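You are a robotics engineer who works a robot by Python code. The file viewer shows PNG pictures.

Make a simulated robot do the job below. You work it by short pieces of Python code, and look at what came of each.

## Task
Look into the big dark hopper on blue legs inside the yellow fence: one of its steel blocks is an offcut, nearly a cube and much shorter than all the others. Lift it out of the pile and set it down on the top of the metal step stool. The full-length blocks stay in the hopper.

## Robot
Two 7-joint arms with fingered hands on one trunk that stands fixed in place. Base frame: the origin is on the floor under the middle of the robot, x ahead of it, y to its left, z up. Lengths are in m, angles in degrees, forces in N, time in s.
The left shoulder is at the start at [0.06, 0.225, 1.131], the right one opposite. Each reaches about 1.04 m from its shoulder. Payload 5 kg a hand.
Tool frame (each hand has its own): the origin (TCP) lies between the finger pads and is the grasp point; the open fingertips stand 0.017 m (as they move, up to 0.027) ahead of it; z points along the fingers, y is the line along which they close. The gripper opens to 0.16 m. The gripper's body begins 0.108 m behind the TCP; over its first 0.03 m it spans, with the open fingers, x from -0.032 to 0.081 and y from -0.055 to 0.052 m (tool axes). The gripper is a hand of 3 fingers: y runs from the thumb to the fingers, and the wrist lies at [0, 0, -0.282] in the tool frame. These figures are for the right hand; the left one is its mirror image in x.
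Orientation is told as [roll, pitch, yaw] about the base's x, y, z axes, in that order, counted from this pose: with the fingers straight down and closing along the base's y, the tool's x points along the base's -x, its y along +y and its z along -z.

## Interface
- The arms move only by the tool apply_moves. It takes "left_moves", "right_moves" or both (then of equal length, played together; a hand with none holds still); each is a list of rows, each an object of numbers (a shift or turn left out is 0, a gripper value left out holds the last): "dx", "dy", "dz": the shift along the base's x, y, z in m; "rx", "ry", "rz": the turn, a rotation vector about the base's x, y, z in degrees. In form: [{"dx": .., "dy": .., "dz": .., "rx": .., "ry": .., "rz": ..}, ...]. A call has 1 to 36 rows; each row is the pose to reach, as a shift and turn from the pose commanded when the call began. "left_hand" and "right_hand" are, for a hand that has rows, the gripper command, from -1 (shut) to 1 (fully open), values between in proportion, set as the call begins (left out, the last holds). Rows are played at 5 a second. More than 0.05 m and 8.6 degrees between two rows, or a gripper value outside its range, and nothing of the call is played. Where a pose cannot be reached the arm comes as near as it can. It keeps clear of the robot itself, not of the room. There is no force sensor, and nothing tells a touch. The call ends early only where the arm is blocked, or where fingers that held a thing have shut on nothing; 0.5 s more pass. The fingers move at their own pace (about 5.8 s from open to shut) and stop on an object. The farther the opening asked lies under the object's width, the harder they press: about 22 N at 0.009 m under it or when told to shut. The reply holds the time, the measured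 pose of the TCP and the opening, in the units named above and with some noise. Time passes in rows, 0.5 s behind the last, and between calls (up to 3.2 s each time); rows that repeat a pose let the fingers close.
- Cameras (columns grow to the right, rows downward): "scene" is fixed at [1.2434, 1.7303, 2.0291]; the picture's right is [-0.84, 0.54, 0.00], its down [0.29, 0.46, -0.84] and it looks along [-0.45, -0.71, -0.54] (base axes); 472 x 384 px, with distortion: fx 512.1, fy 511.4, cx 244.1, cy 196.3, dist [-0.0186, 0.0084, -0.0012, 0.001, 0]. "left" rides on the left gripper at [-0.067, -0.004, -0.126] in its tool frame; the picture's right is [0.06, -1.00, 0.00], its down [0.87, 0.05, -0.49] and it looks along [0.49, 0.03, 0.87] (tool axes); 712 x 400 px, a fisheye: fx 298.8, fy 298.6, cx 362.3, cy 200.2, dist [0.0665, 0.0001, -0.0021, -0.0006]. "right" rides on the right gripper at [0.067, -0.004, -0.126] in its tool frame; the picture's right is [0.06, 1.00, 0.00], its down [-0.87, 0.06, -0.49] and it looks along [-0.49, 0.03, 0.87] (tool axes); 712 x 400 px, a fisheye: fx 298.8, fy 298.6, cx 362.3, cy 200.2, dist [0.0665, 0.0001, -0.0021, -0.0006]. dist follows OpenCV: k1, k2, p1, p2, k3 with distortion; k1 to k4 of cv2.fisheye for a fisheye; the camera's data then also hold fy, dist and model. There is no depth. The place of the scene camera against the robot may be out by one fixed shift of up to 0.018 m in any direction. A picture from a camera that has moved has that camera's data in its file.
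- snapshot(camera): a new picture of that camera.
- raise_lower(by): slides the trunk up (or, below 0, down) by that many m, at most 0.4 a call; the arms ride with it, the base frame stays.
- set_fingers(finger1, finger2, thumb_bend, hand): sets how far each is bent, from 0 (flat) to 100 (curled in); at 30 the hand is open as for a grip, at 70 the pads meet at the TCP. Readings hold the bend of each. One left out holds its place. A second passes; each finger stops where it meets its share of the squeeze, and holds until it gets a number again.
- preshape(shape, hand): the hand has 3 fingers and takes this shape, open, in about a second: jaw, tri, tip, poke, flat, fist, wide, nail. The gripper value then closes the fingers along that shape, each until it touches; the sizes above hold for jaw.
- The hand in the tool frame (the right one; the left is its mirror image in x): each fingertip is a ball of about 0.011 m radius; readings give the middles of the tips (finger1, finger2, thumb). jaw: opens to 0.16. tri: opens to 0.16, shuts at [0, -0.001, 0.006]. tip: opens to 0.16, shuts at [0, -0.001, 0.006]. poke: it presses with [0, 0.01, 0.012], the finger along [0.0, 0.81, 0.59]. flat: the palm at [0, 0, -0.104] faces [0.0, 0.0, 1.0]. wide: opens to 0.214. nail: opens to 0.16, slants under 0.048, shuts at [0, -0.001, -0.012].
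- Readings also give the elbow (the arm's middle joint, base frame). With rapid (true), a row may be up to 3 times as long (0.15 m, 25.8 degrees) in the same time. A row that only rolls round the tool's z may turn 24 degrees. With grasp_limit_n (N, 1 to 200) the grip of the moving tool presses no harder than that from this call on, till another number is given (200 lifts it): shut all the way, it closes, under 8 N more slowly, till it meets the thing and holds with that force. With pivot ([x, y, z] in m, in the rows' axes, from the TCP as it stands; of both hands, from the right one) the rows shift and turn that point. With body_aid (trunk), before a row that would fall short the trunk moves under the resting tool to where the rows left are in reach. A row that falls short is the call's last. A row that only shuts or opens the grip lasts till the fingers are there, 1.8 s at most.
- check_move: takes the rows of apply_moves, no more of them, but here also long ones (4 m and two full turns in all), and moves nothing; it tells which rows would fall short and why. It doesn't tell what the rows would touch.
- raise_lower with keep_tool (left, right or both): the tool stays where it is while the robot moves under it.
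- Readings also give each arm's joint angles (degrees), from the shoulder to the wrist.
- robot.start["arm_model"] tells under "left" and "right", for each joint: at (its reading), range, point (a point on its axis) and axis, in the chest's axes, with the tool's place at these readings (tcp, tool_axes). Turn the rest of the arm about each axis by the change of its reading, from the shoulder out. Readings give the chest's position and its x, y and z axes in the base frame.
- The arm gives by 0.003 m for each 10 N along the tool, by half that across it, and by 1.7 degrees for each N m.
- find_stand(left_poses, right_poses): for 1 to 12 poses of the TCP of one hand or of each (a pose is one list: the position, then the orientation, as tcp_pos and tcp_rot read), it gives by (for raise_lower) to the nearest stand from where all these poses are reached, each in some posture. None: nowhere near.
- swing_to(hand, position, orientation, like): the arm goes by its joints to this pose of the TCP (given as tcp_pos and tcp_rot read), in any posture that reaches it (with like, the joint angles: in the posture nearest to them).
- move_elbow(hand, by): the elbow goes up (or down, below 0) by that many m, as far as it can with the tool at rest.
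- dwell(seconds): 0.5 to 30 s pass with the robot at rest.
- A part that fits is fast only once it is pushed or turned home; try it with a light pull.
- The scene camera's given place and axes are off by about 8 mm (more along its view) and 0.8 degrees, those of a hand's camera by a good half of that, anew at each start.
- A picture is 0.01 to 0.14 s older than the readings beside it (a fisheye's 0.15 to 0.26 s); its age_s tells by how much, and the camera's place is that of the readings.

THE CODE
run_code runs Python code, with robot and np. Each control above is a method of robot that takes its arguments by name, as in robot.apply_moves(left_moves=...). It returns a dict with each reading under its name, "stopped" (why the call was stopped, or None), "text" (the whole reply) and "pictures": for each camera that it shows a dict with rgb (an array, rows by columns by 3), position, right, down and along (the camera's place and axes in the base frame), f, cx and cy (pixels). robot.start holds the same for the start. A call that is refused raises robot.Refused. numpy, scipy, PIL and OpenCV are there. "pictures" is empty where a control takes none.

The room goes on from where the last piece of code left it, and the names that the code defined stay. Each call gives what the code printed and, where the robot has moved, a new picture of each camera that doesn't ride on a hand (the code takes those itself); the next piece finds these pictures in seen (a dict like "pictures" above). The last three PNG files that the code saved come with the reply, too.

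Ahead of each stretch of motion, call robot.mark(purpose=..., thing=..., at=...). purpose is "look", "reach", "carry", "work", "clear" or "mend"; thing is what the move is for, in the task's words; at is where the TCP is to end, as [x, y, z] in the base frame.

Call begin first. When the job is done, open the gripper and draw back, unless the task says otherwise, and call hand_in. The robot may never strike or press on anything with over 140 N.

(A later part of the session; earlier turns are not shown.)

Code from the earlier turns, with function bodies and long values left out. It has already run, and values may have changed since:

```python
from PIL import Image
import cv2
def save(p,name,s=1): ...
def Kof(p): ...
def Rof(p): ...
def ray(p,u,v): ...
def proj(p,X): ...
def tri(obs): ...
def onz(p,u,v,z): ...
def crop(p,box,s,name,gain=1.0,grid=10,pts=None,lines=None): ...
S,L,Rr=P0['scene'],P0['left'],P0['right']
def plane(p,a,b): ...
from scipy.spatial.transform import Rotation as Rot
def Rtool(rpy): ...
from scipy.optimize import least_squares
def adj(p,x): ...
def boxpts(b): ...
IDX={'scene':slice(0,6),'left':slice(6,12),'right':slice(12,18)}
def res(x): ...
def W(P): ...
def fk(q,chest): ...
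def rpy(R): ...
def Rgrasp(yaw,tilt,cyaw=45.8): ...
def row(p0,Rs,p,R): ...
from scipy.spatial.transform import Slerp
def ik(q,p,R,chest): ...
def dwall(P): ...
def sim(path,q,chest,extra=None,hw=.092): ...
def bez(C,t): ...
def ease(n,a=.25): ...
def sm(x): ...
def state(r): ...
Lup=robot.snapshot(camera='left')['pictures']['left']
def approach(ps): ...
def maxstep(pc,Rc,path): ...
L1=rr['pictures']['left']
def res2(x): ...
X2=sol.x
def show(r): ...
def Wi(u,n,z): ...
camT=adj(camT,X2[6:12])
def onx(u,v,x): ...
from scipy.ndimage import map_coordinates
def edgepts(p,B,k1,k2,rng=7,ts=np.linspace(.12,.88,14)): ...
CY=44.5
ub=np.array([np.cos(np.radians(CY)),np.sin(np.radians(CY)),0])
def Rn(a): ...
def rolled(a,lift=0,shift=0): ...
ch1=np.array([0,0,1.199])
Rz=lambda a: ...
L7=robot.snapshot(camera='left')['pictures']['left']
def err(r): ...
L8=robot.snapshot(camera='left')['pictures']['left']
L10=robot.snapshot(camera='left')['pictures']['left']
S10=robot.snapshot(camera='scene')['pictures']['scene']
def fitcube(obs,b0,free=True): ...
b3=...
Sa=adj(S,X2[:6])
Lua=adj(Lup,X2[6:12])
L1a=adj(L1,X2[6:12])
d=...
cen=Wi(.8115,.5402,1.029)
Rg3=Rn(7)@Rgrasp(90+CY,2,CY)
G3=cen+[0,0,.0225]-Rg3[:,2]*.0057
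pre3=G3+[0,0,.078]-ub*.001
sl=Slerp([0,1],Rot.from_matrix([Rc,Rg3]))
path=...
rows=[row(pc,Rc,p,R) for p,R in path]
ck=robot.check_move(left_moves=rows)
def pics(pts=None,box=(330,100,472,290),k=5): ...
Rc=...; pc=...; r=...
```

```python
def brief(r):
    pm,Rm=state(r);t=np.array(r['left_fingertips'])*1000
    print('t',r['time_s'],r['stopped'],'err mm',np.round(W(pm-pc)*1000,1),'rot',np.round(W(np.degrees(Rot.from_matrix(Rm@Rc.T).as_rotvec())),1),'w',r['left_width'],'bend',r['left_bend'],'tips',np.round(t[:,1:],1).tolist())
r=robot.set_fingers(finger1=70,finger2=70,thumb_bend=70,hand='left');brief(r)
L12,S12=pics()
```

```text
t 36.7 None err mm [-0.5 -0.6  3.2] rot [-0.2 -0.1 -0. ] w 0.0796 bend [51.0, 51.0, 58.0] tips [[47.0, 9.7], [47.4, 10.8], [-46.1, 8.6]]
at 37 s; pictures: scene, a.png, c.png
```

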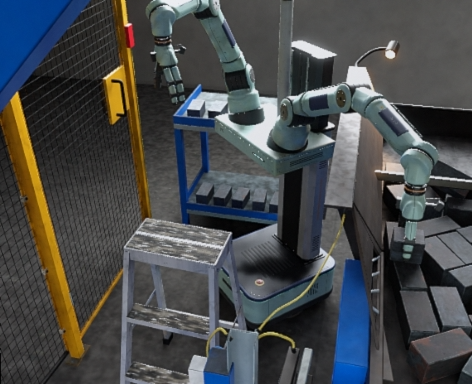

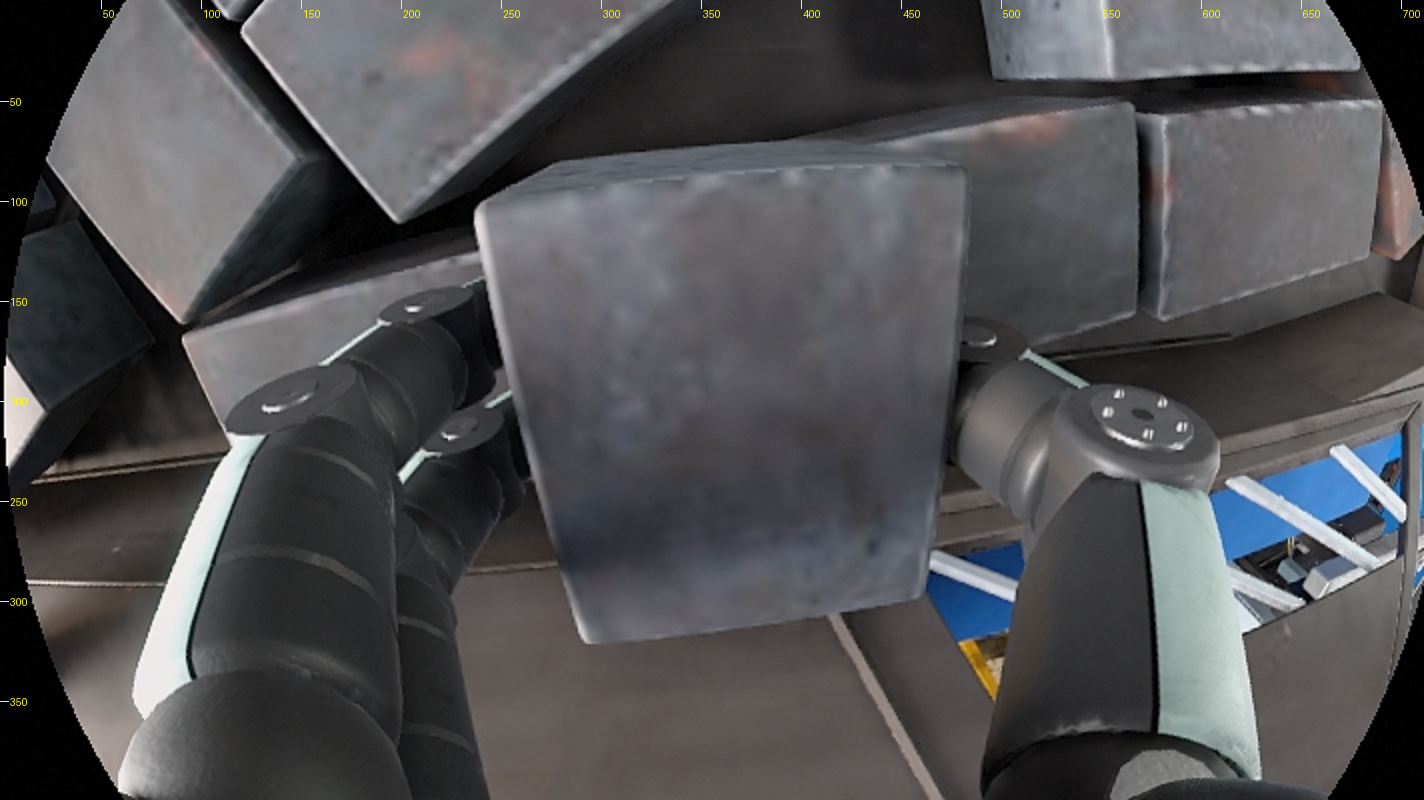

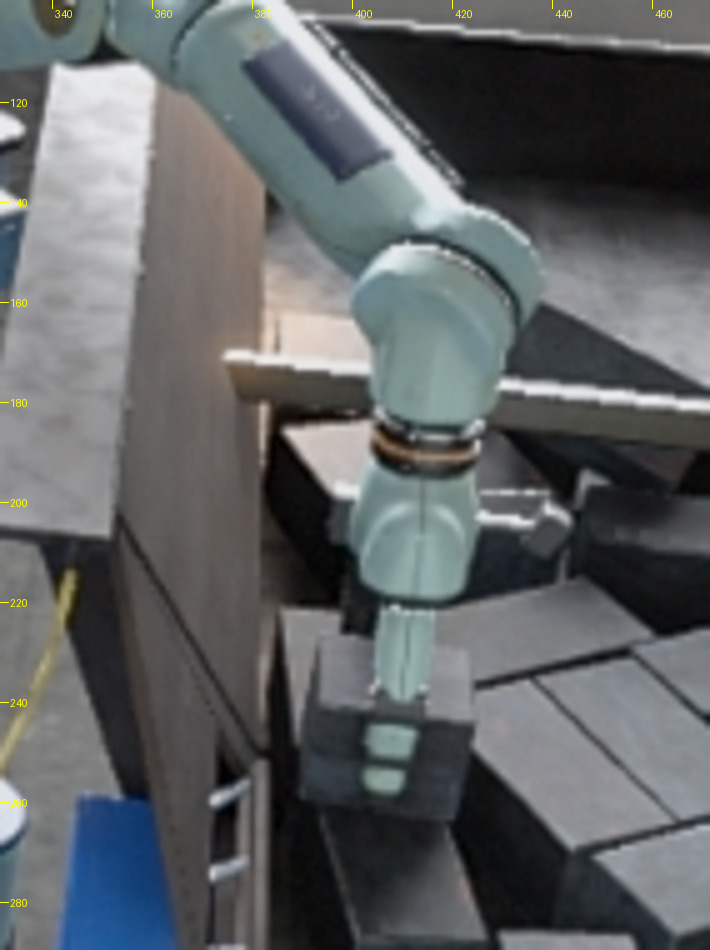

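```python
B0=boxpts(np.array([0,0,0,0,.073,.089,.071]))
def fit4(o,x0=None):
    op=np.array([B0[k] for k in o])
    f=lambda x:(proj(camT,op@Rot.from_rotvec(x[3:]).as_matrix().T+x[:3])-np.array(list(o.values()))).ravel()
    return least_squares(f,np.r_[0,0,-.04,Rot.from_matrix(np.array([[0,-1,0],[-1,0,0],[0,0,-1.]])).as_rotvec()]).x
def gray(p):
    g=np.log(p['rgb'].astype(np.float32).mean(2)+10);return cv2.GaussianBlur(g,(0,0),1.3)-cv2.GaussianBlur(g,(0,0),7)
gx,gy=np.meshgrid(np.linspace(-.031,.031,60),np.linspace(-.039,.039,70));GP=np.c_[gx.ravel(),gy.ravel(),0*gx.ravel()]
def samp(g,x): 
    v=map_coordinates(g,proj(camT,GP@Rot.from_rotvec(x[3:]).as_matrix().T+x[:3]).T[::-1],order=1);return (v-v.mean())/v.std()
def track(p,x):
    g=gray(p);so=least_squares(lambda y:np.r_[samp(g,y)-tex,(y-x)[:3]*300,(y-x)[3:]*15],x,x_scale=[.001]*3+[.02]*3,diff_step=None,loss='soft_l1');return so.x,float(np.mean(samp(g,so.x)*tex))
def contact(r,x):
    Rb=Rot.from_rotvec(x[3:]).as_matrix();t=(np.array(r['left_fingertips'])-x[:3])@Rb
    pm,Rm=state(r);Rw=Rm@Rb;low=min((pm+Rm@(x[:3]+Rb@v))[2] for v in B0.values())
    print('   tips in block (u,n,z from top) mm',np.round(t*1000,1).tolist(),'tilt %.1f'%np.degrees(np.arccos(Rw[2,2])),'lowest z %.4f'%low)
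L12=robot.snapshot(camera='left')['pictures']['left']
xb=fit4({'B':(236,102),'C':(484.5,82),'D':(463.5,298.5),'A':(292,323)});tex=samp(gray(L12),xb);contact(r,xb)
log=[]
for lift in (.007,.010,.013,.016):
    p=G3+[0,0,lift];r=robot.apply_moves(left_moves=[row(pc,Rc,(p+pc)/2,Rc),row(pc,Rc,p,Rc)]);pc=p;print(lift,end=' ');brief(r)
    im=robot.snapshot(camera='left')['pictures']['left'];xb,cc=track(im,xb);contact(r,xb);print('   corr',cc);log.append((r,im,xb))
    if r['stopped'] or r['left_tcp_pos'][2]-G3[2]>.0075:break
L13,S13=pics([(236,102),(484.5,82),(463.5,298.5),(292,323)])
```

```text
tips in block (u,n,z from top) mm [[-48.2, 13.7, -56.3], [-48.3, -16.2, -58.6], [44.1, -0.8, -43.9]] tilt 0.4 lowest z 1.0302
0.007 t 37.3 None err mm [ 0.2 -1.8 -3.3] rot [-0.3  0.2 -0.1] w 0.0796 bend [51.0, 51.0, 59.0] tips [[48.4, 9.7], [47.6, 10.3], [-46.1, 8.6]]
   tips in block (u,n,z from top) mm [[-49.7, 13.9, -56.0], [-48.6, -16.4, -57.6], [44.0, -0.7, -43.6]] tilt 0.5 lowest z 1.0302
   corr 0.9887581467628479
0.01 t 38.0 None err mm [ 1.  -0.1 -3.6] rot [-0.4  0.4 -0. ] w 0.0796 bend [51.0, 51.0, 59.0] tips [[47.3, 9.8], [47.2, 9.7], [-46.1, 8.6]]
   tips in block (u,n,z from top) mm [[-48.3, 13.8, -54.8], [-48.1, -15.6, -55.7], [44.3, -0.6, -42.6]] tilt 0.6 lowest z 1.0317
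   corr 0.9749857783317566
0.013 t 38.7 None err mm [-0.5 -1.7 -3.1] rot [-0.3  0.4 -0. ] w 0.0795 bend [51.0, 51.0, 59.0] tips [[47.3, 9.8], [47.2, 9.7], [-46.1, 8.6]]
   tips in block (u,n,z from top) mm [[-48.7, 14.1, -51.3], [-48.4, -15.3, -52.2], [44.0, -0.3, -40.0]] tilt 0.3 lowest z 1.0326
   corr 0.9620571136474609
at 39 s; pictures: scene, a.png, c.png
```

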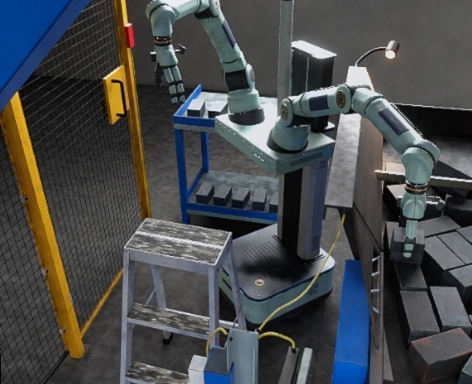

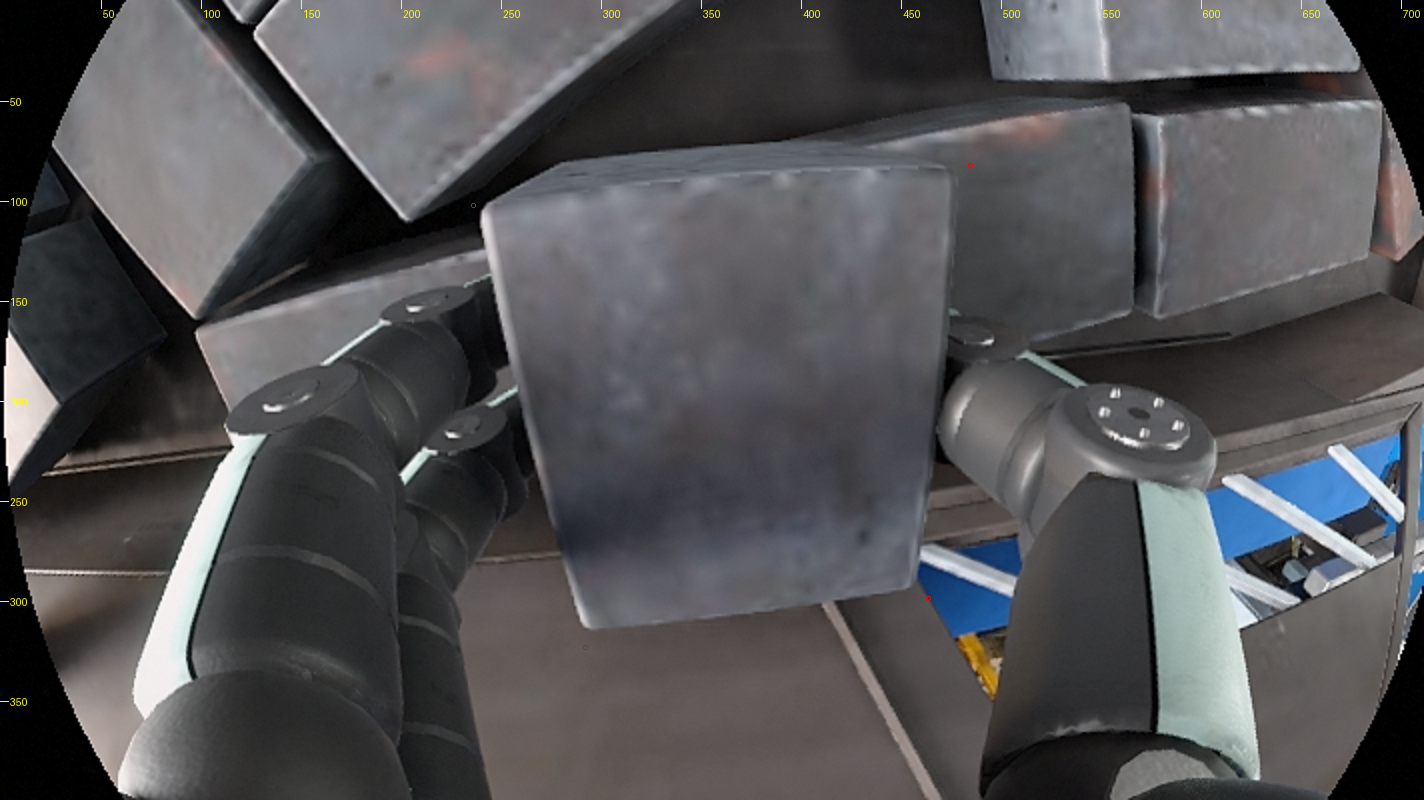

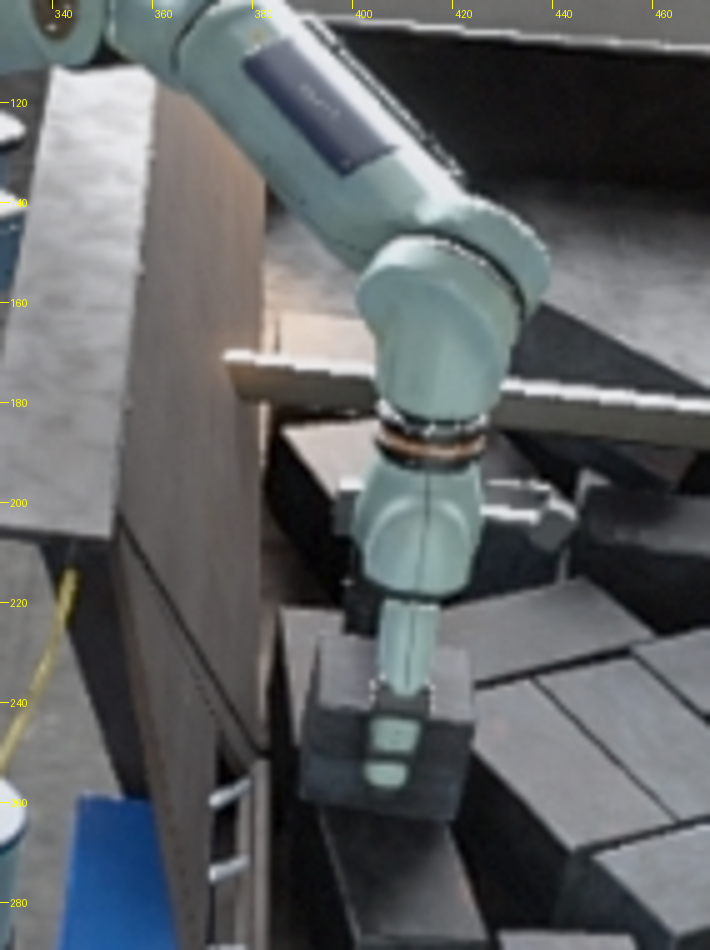

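```python
r=robot.set_fingers(finger1=100,finger2=100,thumb_bend=100,hand='left');brief(r)
L14,S14=pics([(236,102),(484.5,82),(463.5,298.5),(292,323)])
xb,cc=track(L14,xb);xb,cc=track(L14,xb);contact(r,xb);print(cc)
```

```text
t 39.6 None err mm [-0.1 -1.7 -2.6] rot [-0.2  0.5 -0.1] w 0.079 bend [51.0, 51.0, 59.0] tips [[47.3, 9.8], [47.2, 9.7], [-45.0, 8.8]]
   tips in block (u,n,z from top) mm [[-48.4, 14.3, -49.5], [-48.1, -15.0, -50.5], [43.3, -0.3, -38.6]] tilt 0.3 lowest z 1.0314
0.9681969285011292
at 40 s; pictures: scene, a.png, c.png
```

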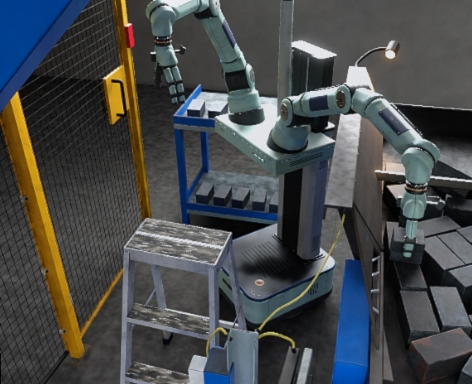

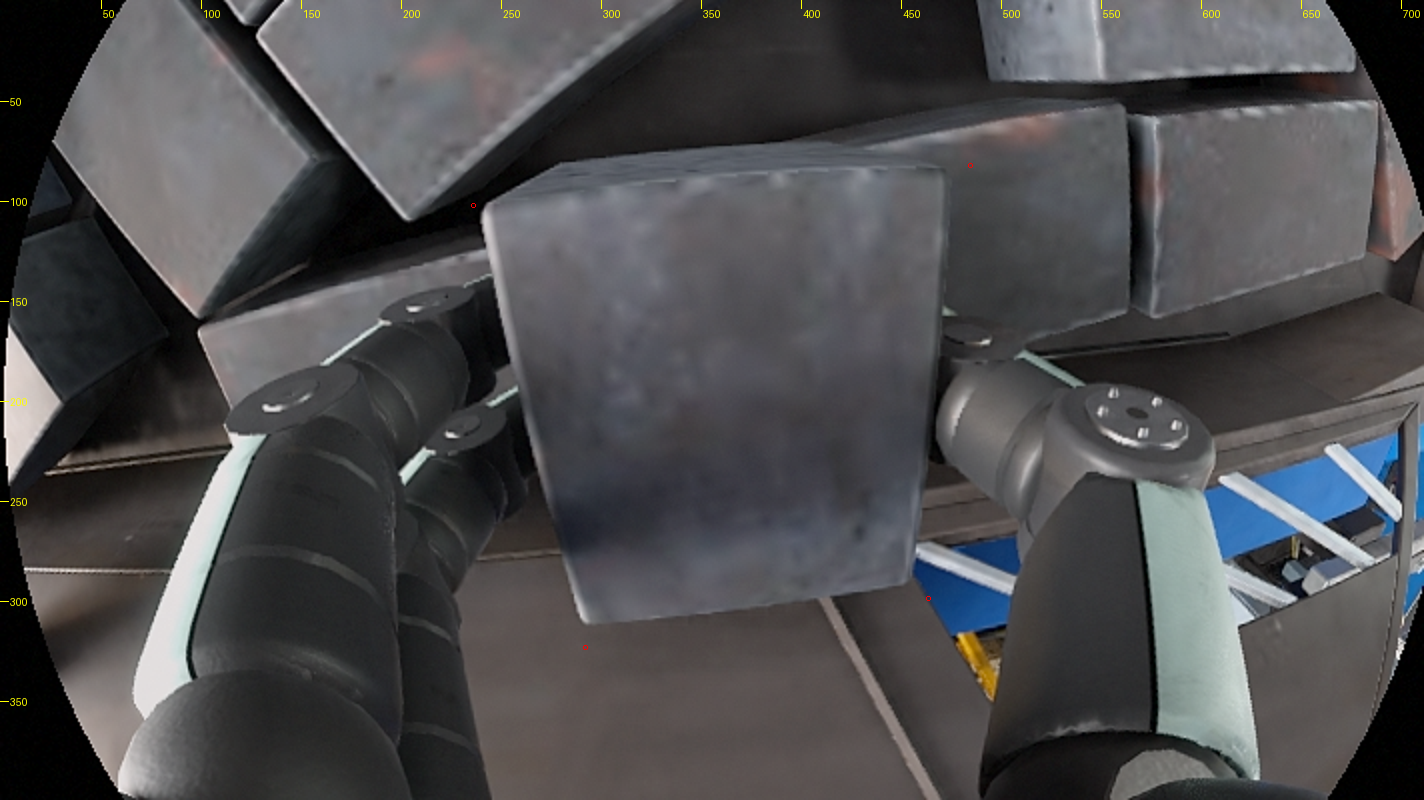

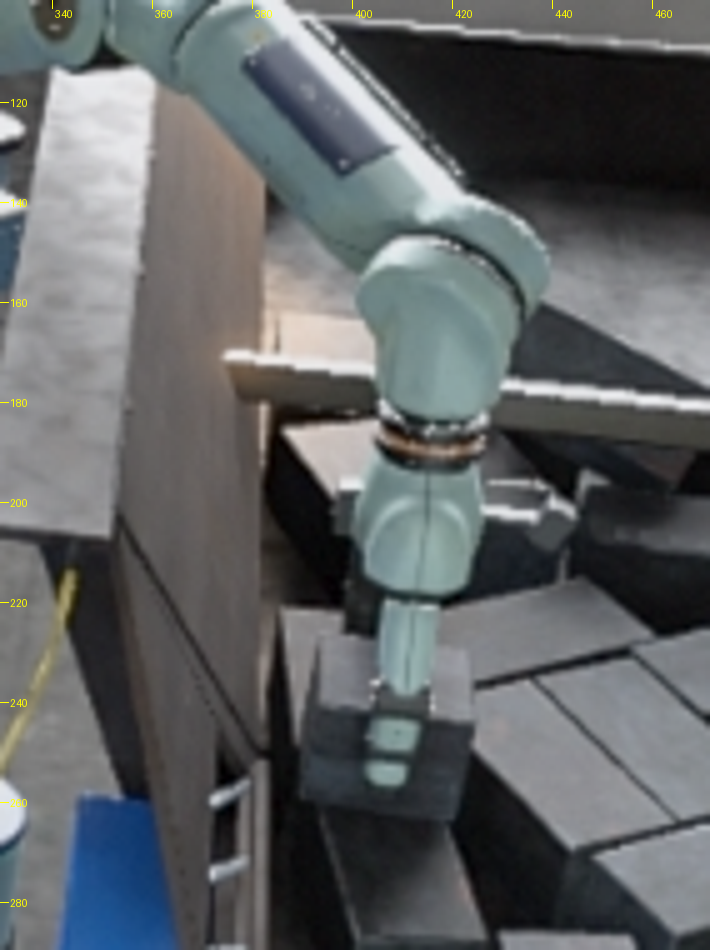

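```python
r=robot.apply_moves(left_moves=[{}],left_hand=-1);brief(r)
L15,S15=pics([(236,102),(484.5,82),(463.5,298.5),(292,323)])
xb,cc=track(L15,xb);xb,cc=track(L15,xb);contact(r,xb);print(cc)
```

```text
t 40.3 None err mm [ 2.4 -1.  -5.1] rot [-0.1  0.4 -0. ] w 0.0623 bend [51.0, 51.0, 57.0] tips [[48.2, 7.8], [48.3, 7.7], [-42.7, 6.8]]
   tips in block (u,n,z from top) mm [[-48.0, 14.1, -49.9], [-47.9, -14.2, -50.8], [42.2, -0.5, -38.8]] tilt 0.3 lowest z 1.0309
0.955145001411438
at 40 s; pictures: scene, a.png, c.png
```

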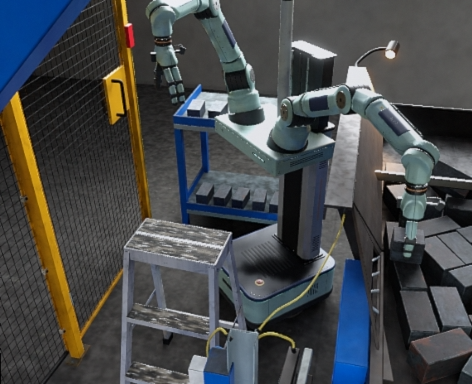

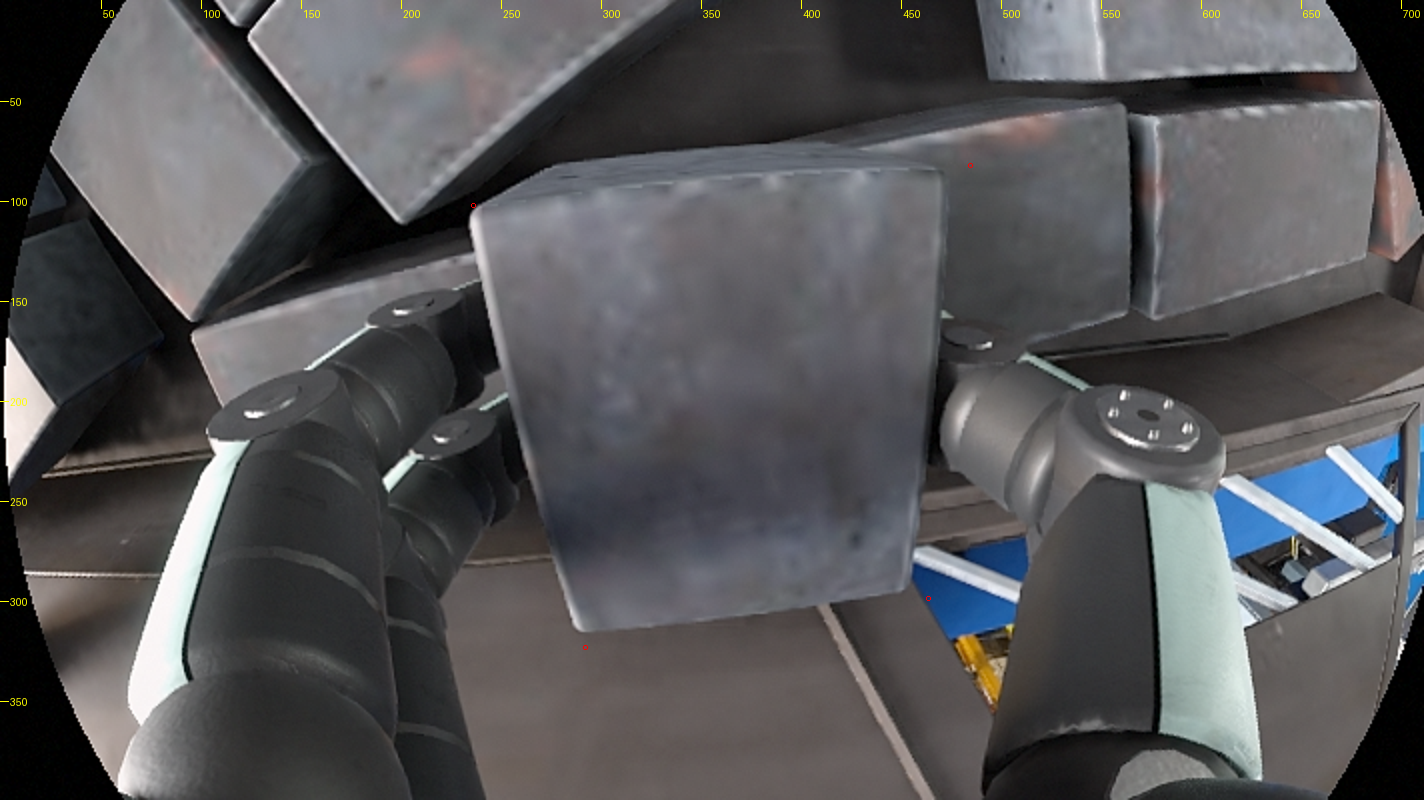

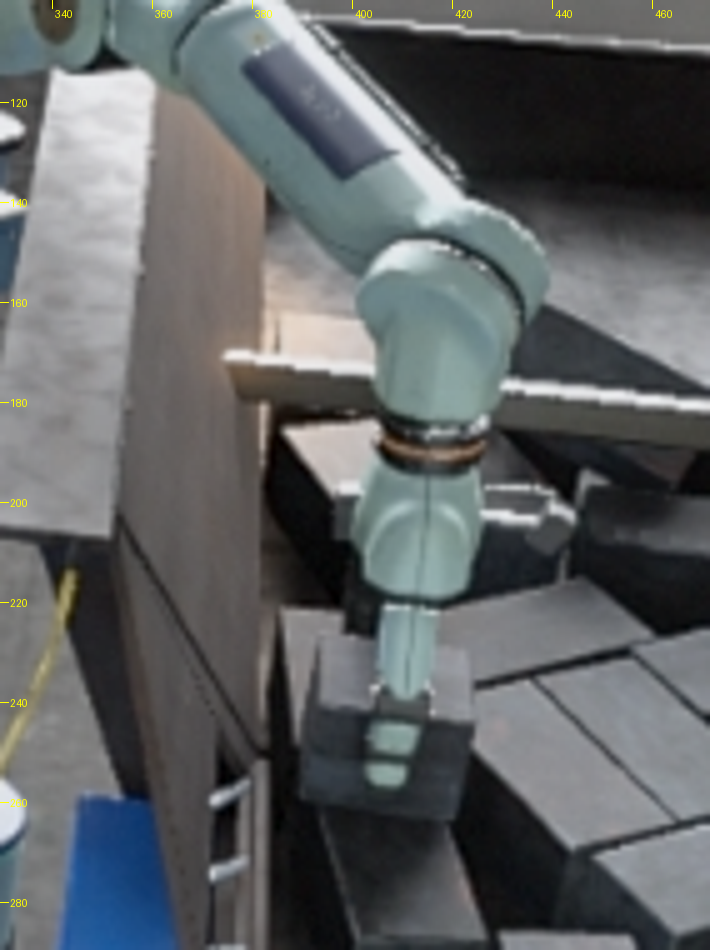

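```python
def depth(r,x): return ((np.array(r['left_fingertips'])-x[:3])@Rot.from_rotvec(x[3:]).as_matrix())[:,2]
d0=depth(r,xb)
for lift in (.0155,.018,.0205,.023):
    p=G3+[0,0,lift];r=robot.apply_moves(left_moves=[row(pc,Rc,p,Rc)]);pc=p;print(lift,end=' ');brief(r)
    im=robot.snapshot(camera='left')['pictures']['left'];xb,cc=track(im,xb);xb,cc=track(im,xb);contact(r,xb);log.append((r,im,xb))
    if r['stopped'] or (depth(r,xb)-d0).mean()>.0015:break
L16,S16=pics([(236,102),(484.5,82),(463.5,298.5),(292,323)])
```

```text
0.0155 t 41.0 None err mm [ 2.4 -1.1 -7.5] rot [-0.2  0.4 -0.1] w 0.0623 bend [51.0, 51.0, 57.0] tips [[48.2, 7.8], [48.3, 7.7], [-42.7, 6.8]]
   tips in block (u,n,z from top) mm [[-48.1, 14.1, -49.8], [-48.0, -14.3, -50.8], [42.2, -0.5, -38.8]] tilt 0.3 lowest z 1.0309
0.018 t 41.4 None err mm [ 2.  -1.  -9.7] rot [-0.3  0.5 -0.1] w 0.0623 bend [51.0, 51.0, 57.0] tips [[48.2, 7.8], [48.3, 7.7], [-42.7, 6.8]]
   tips in block (u,n,z from top) mm [[-48.0, 14.0, -49.7], [-47.9, -14.4, -50.7], [42.3, -0.5, -38.8]] tilt 0.4 lowest z 1.0311
0.0205 t 41.8 None err mm [  1.9   0.4 -12.3] rot [-0.4  0.7 -0.1] w 0.0625 bend [51.0, 51.0, 58.0] tips [[48.2, 7.8], [48.3, 7.7], [-42.8, 8.7]]
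   tips in block (u,n,z from top) mm [[-48.1, 14.1, -49.4], [-48.0, -14.3, -50.3], [42.5, 0.1, -40.5]] tilt 0.4 lowest z 1.0307
0.023 t 42.5 None err mm [  1.4  -1.3 -13.3] rot [-0.6  0.9 -0.1] w 0.0625 bend [51.0, 51.0, 58.0] tips [[48.2, 7.8], [48.3, 7.7], [-42.8, 8.7]]
   tips in block (u,n,z from top) mm [[-48.1, 14.1, -47.7], [-48.0, -14.3, -48.5], [42.6, 0.1, -39.7]] tilt 0.5 lowest z 1.0309
at 42 s; pictures: scene, a.png, c.png
```

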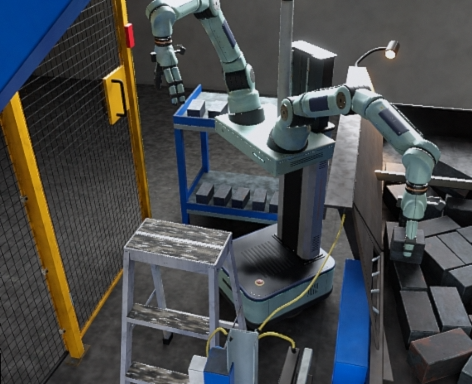

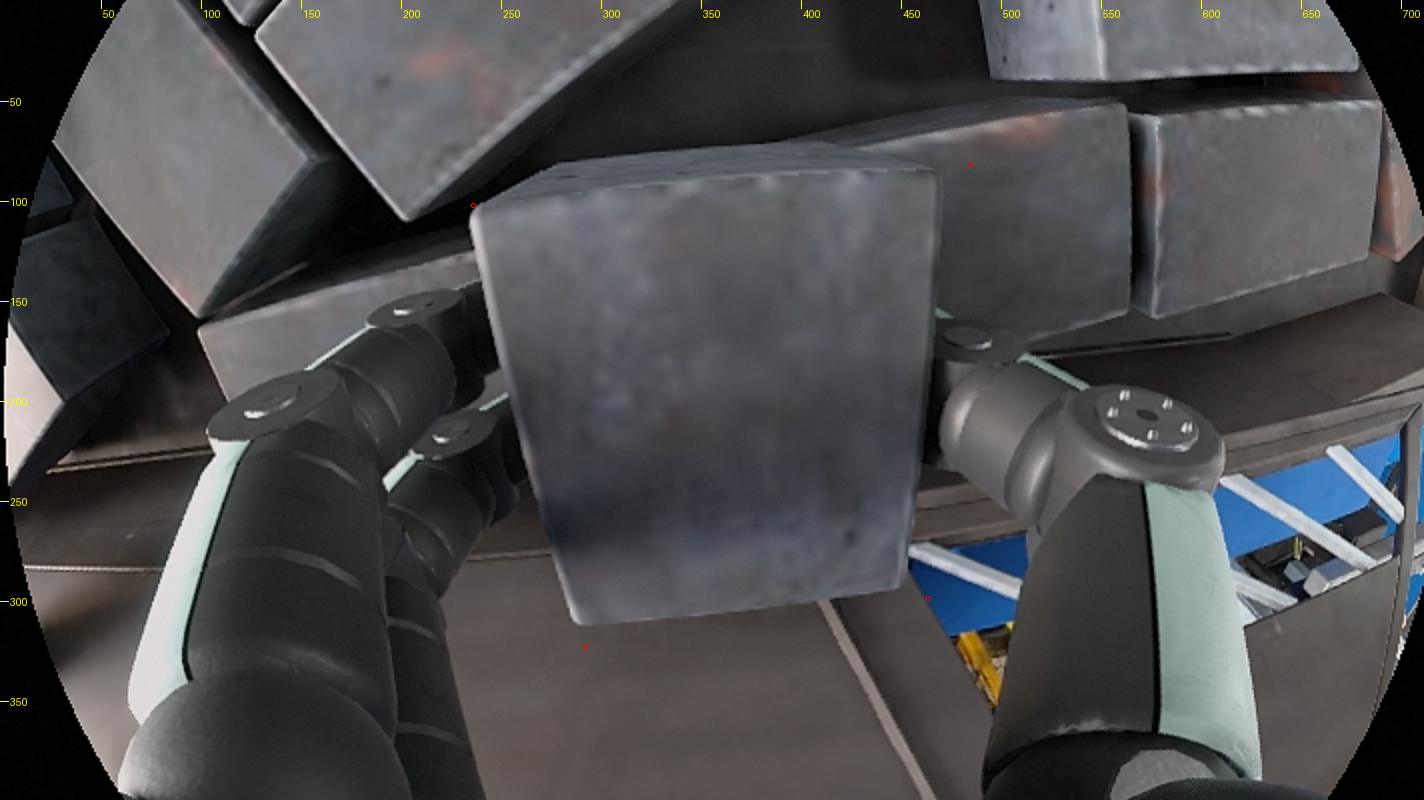

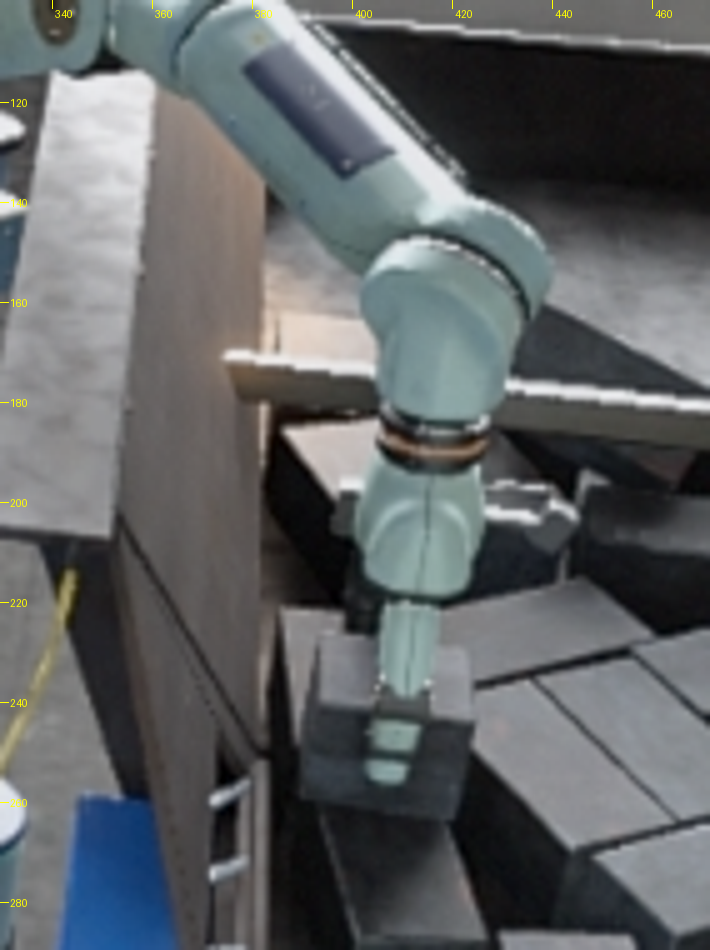

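```python
pm,Rm=state(r);T=pm+np.array(r['left_fingertips'])@Rm.T
piv=T[:2].mean(0)+ub*.0115;piv[2]=1.030;Gm=pm.copy();off0=pc-pm;Rg3=Rc.copy();print(W(piv),W(off0))
def rolled(a,lift=0,shift=0): return piv+Rn(a)@(Gm-piv)+np.array([off0[0],off0[1],lift])+ub*shift,Rn(a)@Rg3
def look(r):
    global xb
    im=robot.snapshot(camera='left')['pictures']['left']
    for i in range(3):xb,cc=track(im,xb)
    contact(r,xb);log.append((r,im,xb));return cc
path=[rolled(38*t,np.interp(38*t,[0,4,38],[off0[2],.009,.007]),-.001*t) for t in ease(13,.3)]
r=robot.apply_moves(left_moves=[row(pc,Rc,p,R) for p,R in path]);pc,Rc=path[-1];brief(r);print(look(r),r['left_joint angles'])
top=lambda p:proj(camT,[xb[:3]+Rot.from_rotvec(xb[3:]).as_matrix()@B0[k] for k in 'ABCD'])
L17,S17=pics(top)
```

```text
[0.7766 0.5397 1.03  ] [-0.0014  0.0013  0.0133]
t 45.5 None err mm [ 0.3  1.1 -3.3] rot [-0.   0.4 -0. ] w 0.0665 bend [49.0, 49.0, 58.0] tips [[51.5, 7.7], [52.1, 8.6], [-39.3, 5.6]]
   tips in block (u,n,z from top) mm [[-48.6, 13.0, -46.5], [-49.0, -16.9, -48.2], [41.9, -1.3, -38.0]] tilt 40.3 lowest z 1.0320
0.8582414388656616 [115.5, 19.2, 29.2, 94.8, 48.8, 29.8, 76.8]
at 45 s; pictures: scene, a.png, c.png
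```

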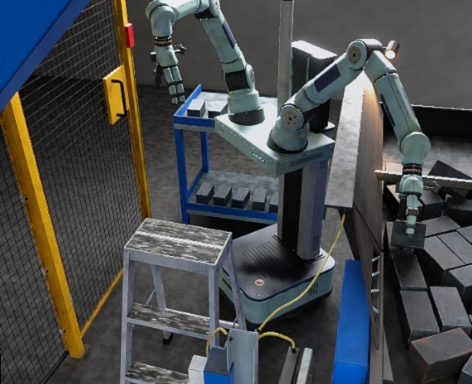

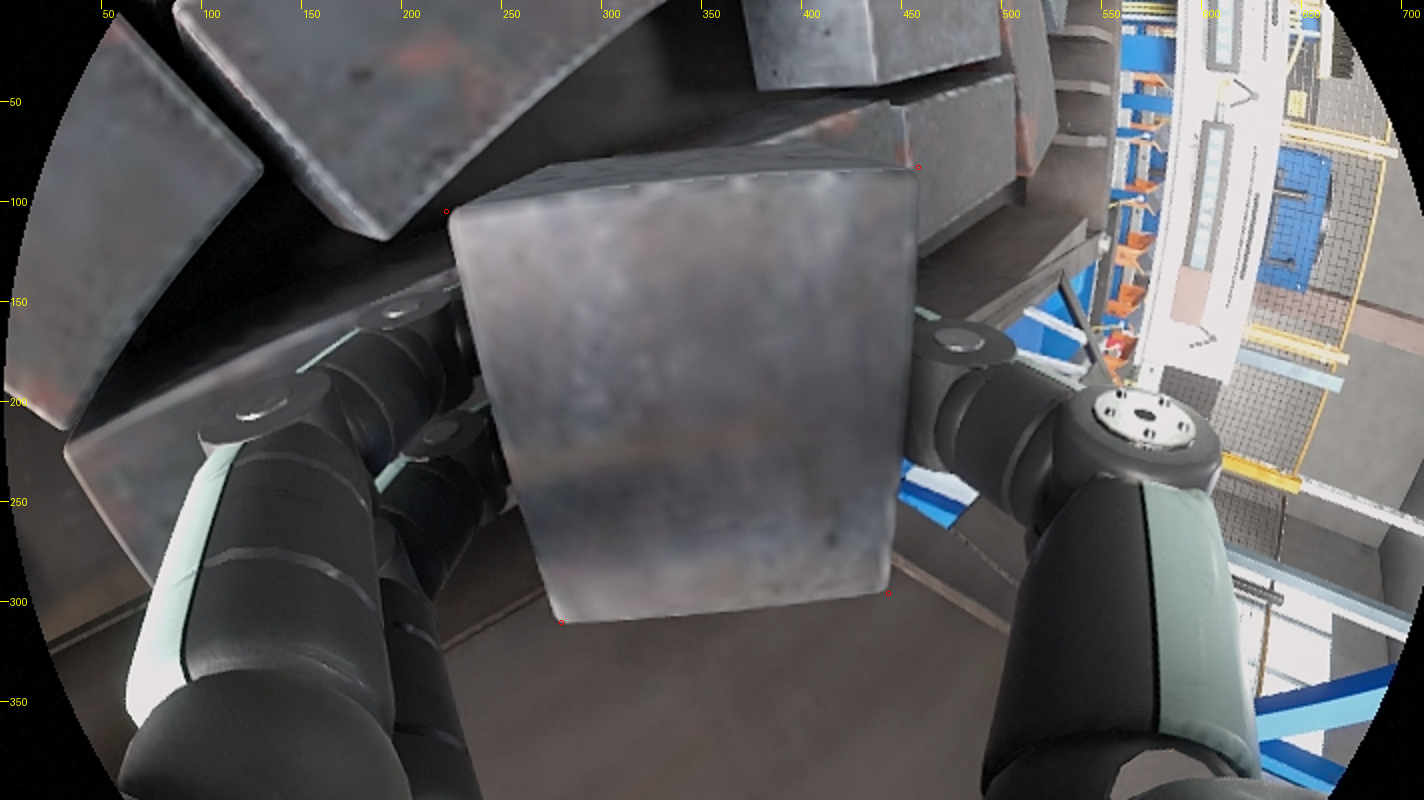

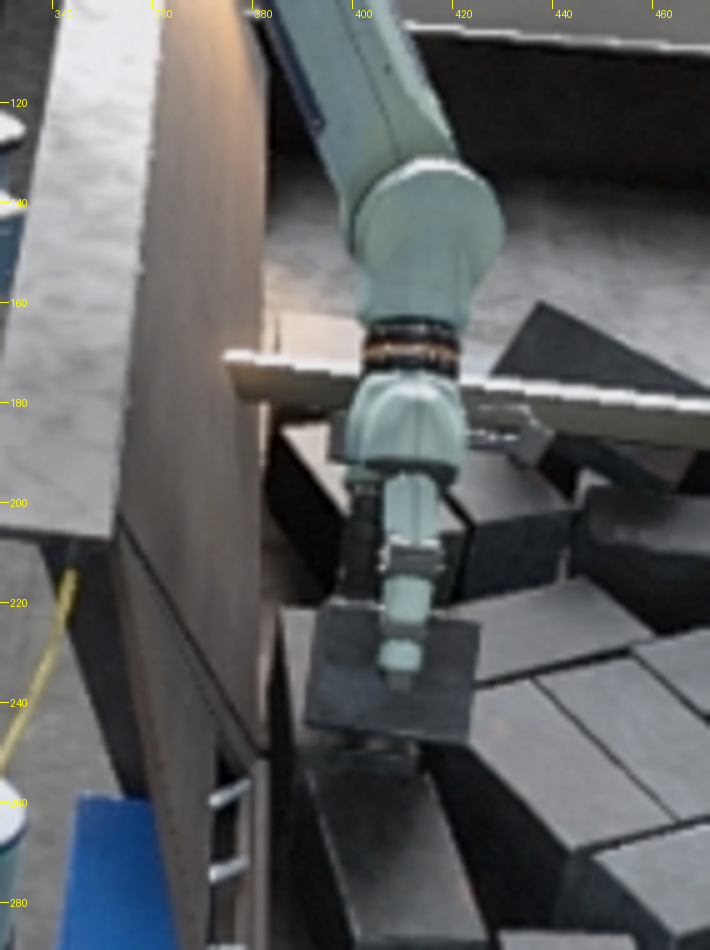

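```python
tex=samp(gray(L17),xb)
d0=depth(r,xb)
for lift in (.010,.013,.016,.019,.023):
    p,R=rolled(38,lift,-.001);r=robot.apply_moves(left_moves=[row(pc,Rc,(p+pc)/2,R),row(pc,Rc,p,R)]);pc,Rc=p,R;print(lift,end=' ');brief(r);look(r)
    if r['stopped'] or (depth(r,xb)-d0).mean()>.0015 or r['left_fingertips'][0][1]>.059:break
L18,S18=pics(top)
```

```text
0.01 t 46.1 None err mm [ 2.2  0.9 -4.7] rot [-0.2  0.4  0.1] w 0.0664 bend [49.0, 49.0, 58.0] tips [[53.5, 6.6], [53.9, 7.1], [-38.4, 5.4]]
   tips in block (u,n,z from top) mm [[-49.7, 13.9, -45.5], [-49.9, -16.5, -46.8], [41.9, -0.4, -38.0]] tilt 40.4 lowest z 1.0332
0.013 t 46.9 None err mm [ 3.4  0.2 -6.1] rot [-0.2  0.2 -0. ] w 0.0678 bend [48.0, 48.0, 59.0] tips [[54.0, 7.1], [53.4, 8.4], [-37.2, 6.1]]
   tips in block (u,n,z from top) mm [[-48.5, 13.6, -45.2], [-47.7, -16.4, -47.1], [42.6, -0.7, -39.0]] tilt 41.3 lowest z 1.0333
0.016 t 47.4 None err mm [ 3.2  1.1 -9. ] rot [-0.3  0.2 -0. ] w 0.0685 bend [47.0, 47.0, 59.0] tips [[55.4, 6.9], [55.9, 8.3], [-36.2, 6.0]]
   tips in block (u,n,z from top) mm [[-48.8, 14.0, -44.8], [-49.1, -15.7, -46.9], [42.6, -0.2, -38.9]] tilt 41.4 lowest z 1.0326
0.019 t 48.2 None err mm [ 4.7  2.  -8.4] rot [-0.2  0.2  0.1] w 0.0699 bend [46.0, 46.0, 60.0] tips [[56.7, 7.0], [58.2, 8.2], [-34.5, 6.6]]
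   tips in block (u,n,z from top) mm [[-47.3, 13.8, -44.5], [-48.5, -16.5, -46.5], [43.6, -0.3, -36.3]] tilt 39.7 lowest z 1.0331
at 48 s; pictures: scene, a.png, c.png
```

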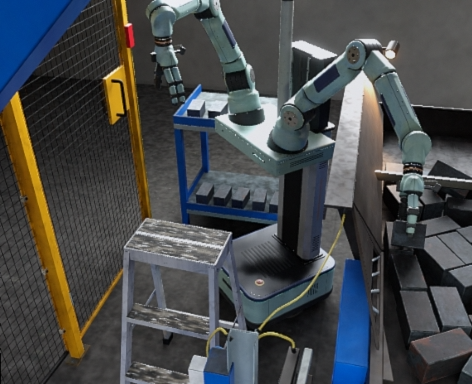

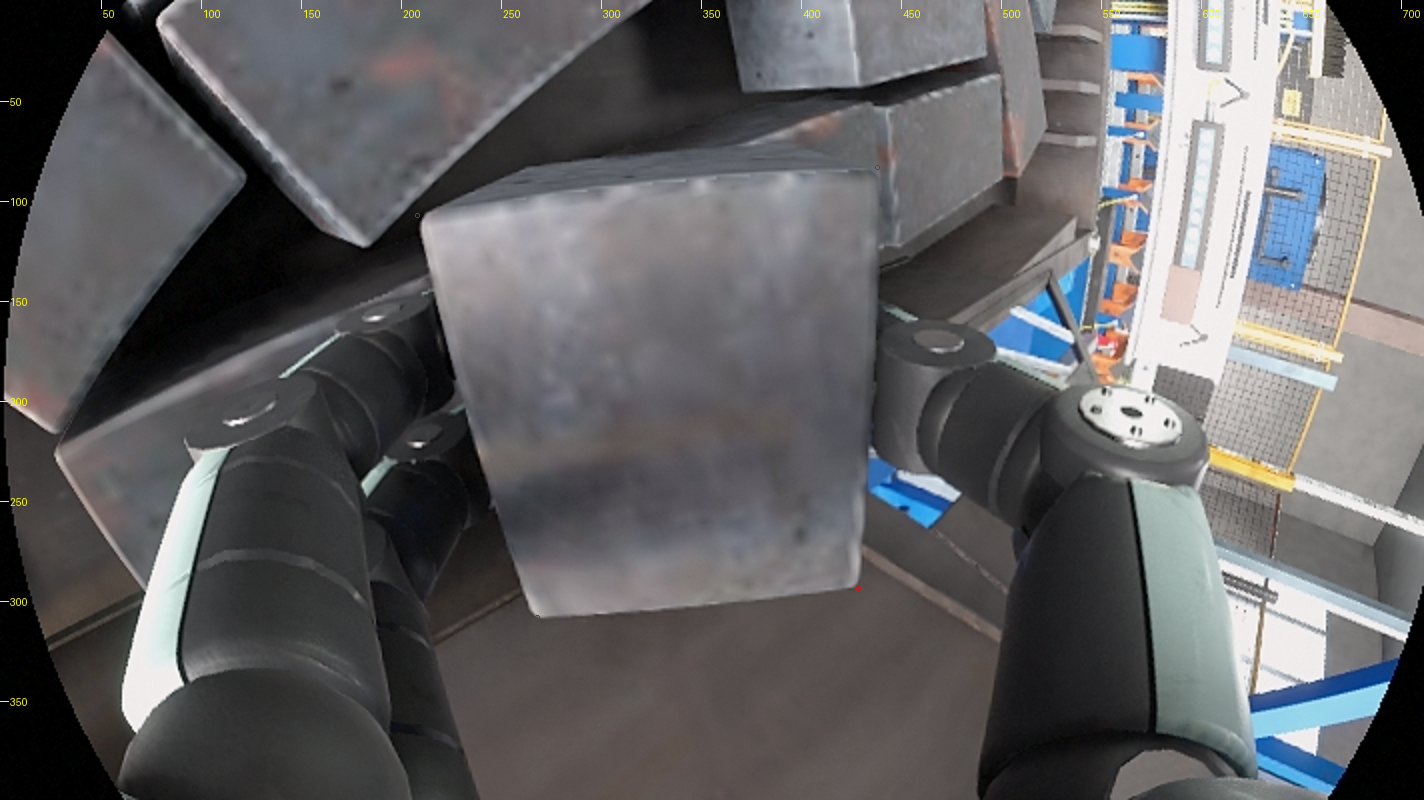

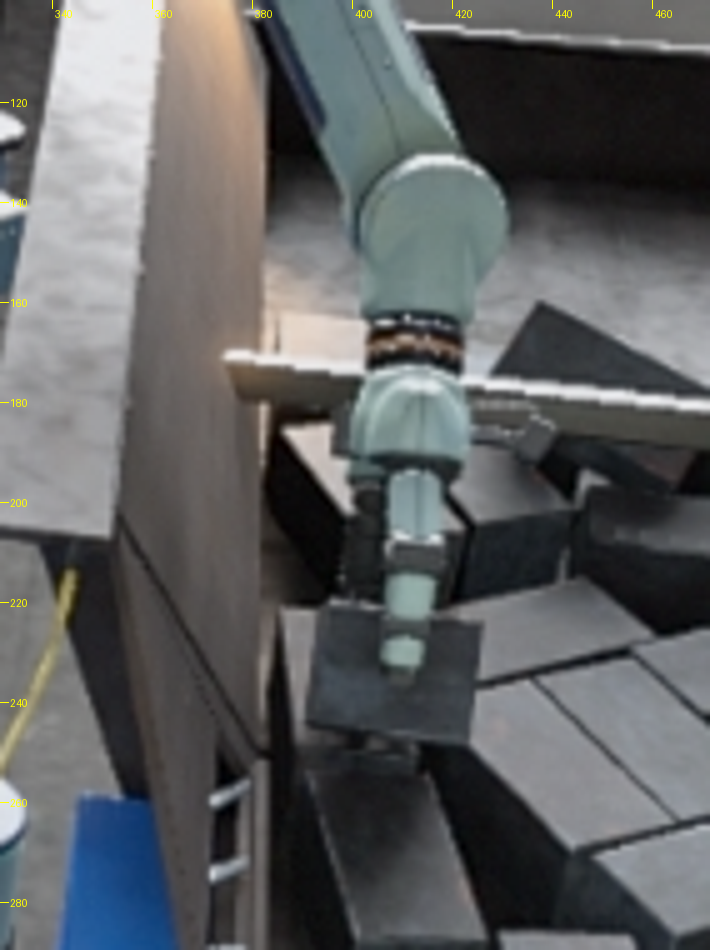

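```python
pm,Rm=state(r);T=pm+np.array(r['left_fingertips'])@Rm.T;print([W(t) for t in T])
tipc=pc+Rc@np.array(r['left_fingertips'])[:2].mean(0)
pB,RB=pc.copy(),Rc.copy()
def roll2(a,lift=0,shift=0): return tipc+Rn(a)@(pB-tipc)+np.array([0,0,lift])+ub*shift,Rn(a)@RB
path=[roll2(16*np.interp(t,[0,.2,1],[0,.06,1]),np.interp(t,[0,.25,1],[0,-.008,-.010]),np.interp(t,[0,.25,1],[0,0,-.001])) for t in ease(9,.3)]
print('wrist',W(path[-1][0]-.282*path[-1][1][:,2]))
rows=[row(pc,Rc,p,R) for p,R in path]
ck=robot.check_move(left_moves=rows+[row(pc,Rc,*roll2(19,.01)),row(pc,Rc,*roll2(23,.03))]);print(ck['text'])
if 'every row is in reach' in ck['text']:
    r=robot.apply_moves(left_moves=rows);pc,Rc=path[-1];brief(r);print(look(r),r['left_joint angles'],r['left_elbow'])
    L19,S19=pics(top,(300,20,472,290),4)
```

```text
[array([0.7487, 0.5575, 1.047 ]), array([0.749 , 0.5272, 1.0445]), array([0.8134, 0.5427, 1.1112])]
wrist [0.5179 0.5327 1.2346]
every row is in reach
left fingertips at the last pose, as now bent (base frame): [[0.132, 0.918, 1.085], [0.155, 0.898, 1.084], [0.167, 0.931, 1.17]]
t 50.2 None err mm [ 1.7  1.7 -7.4] rot [-0.1  0.2  0.2] w 0.0707 bend [46.0, 46.0, 60.0] tips [[59.1, 8.0], [59.6, 7.8], [-33.1, 4.9]]
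   tips in block (u,n,z from top) mm [[-49.3, 13.2, -44.7], [-49.6, -16.7, -45.0], [42.6, -1.1, -36.0]] tilt 57.1 lowest z 1.0312
0.8986107110977173 [113.5, 19.5, 18.8, 104.9, 89.0, 47.6, 27.1] [0.0059, 0.502, 1.4912]
at 50 s; pictures: scene, a.png, c.png
```

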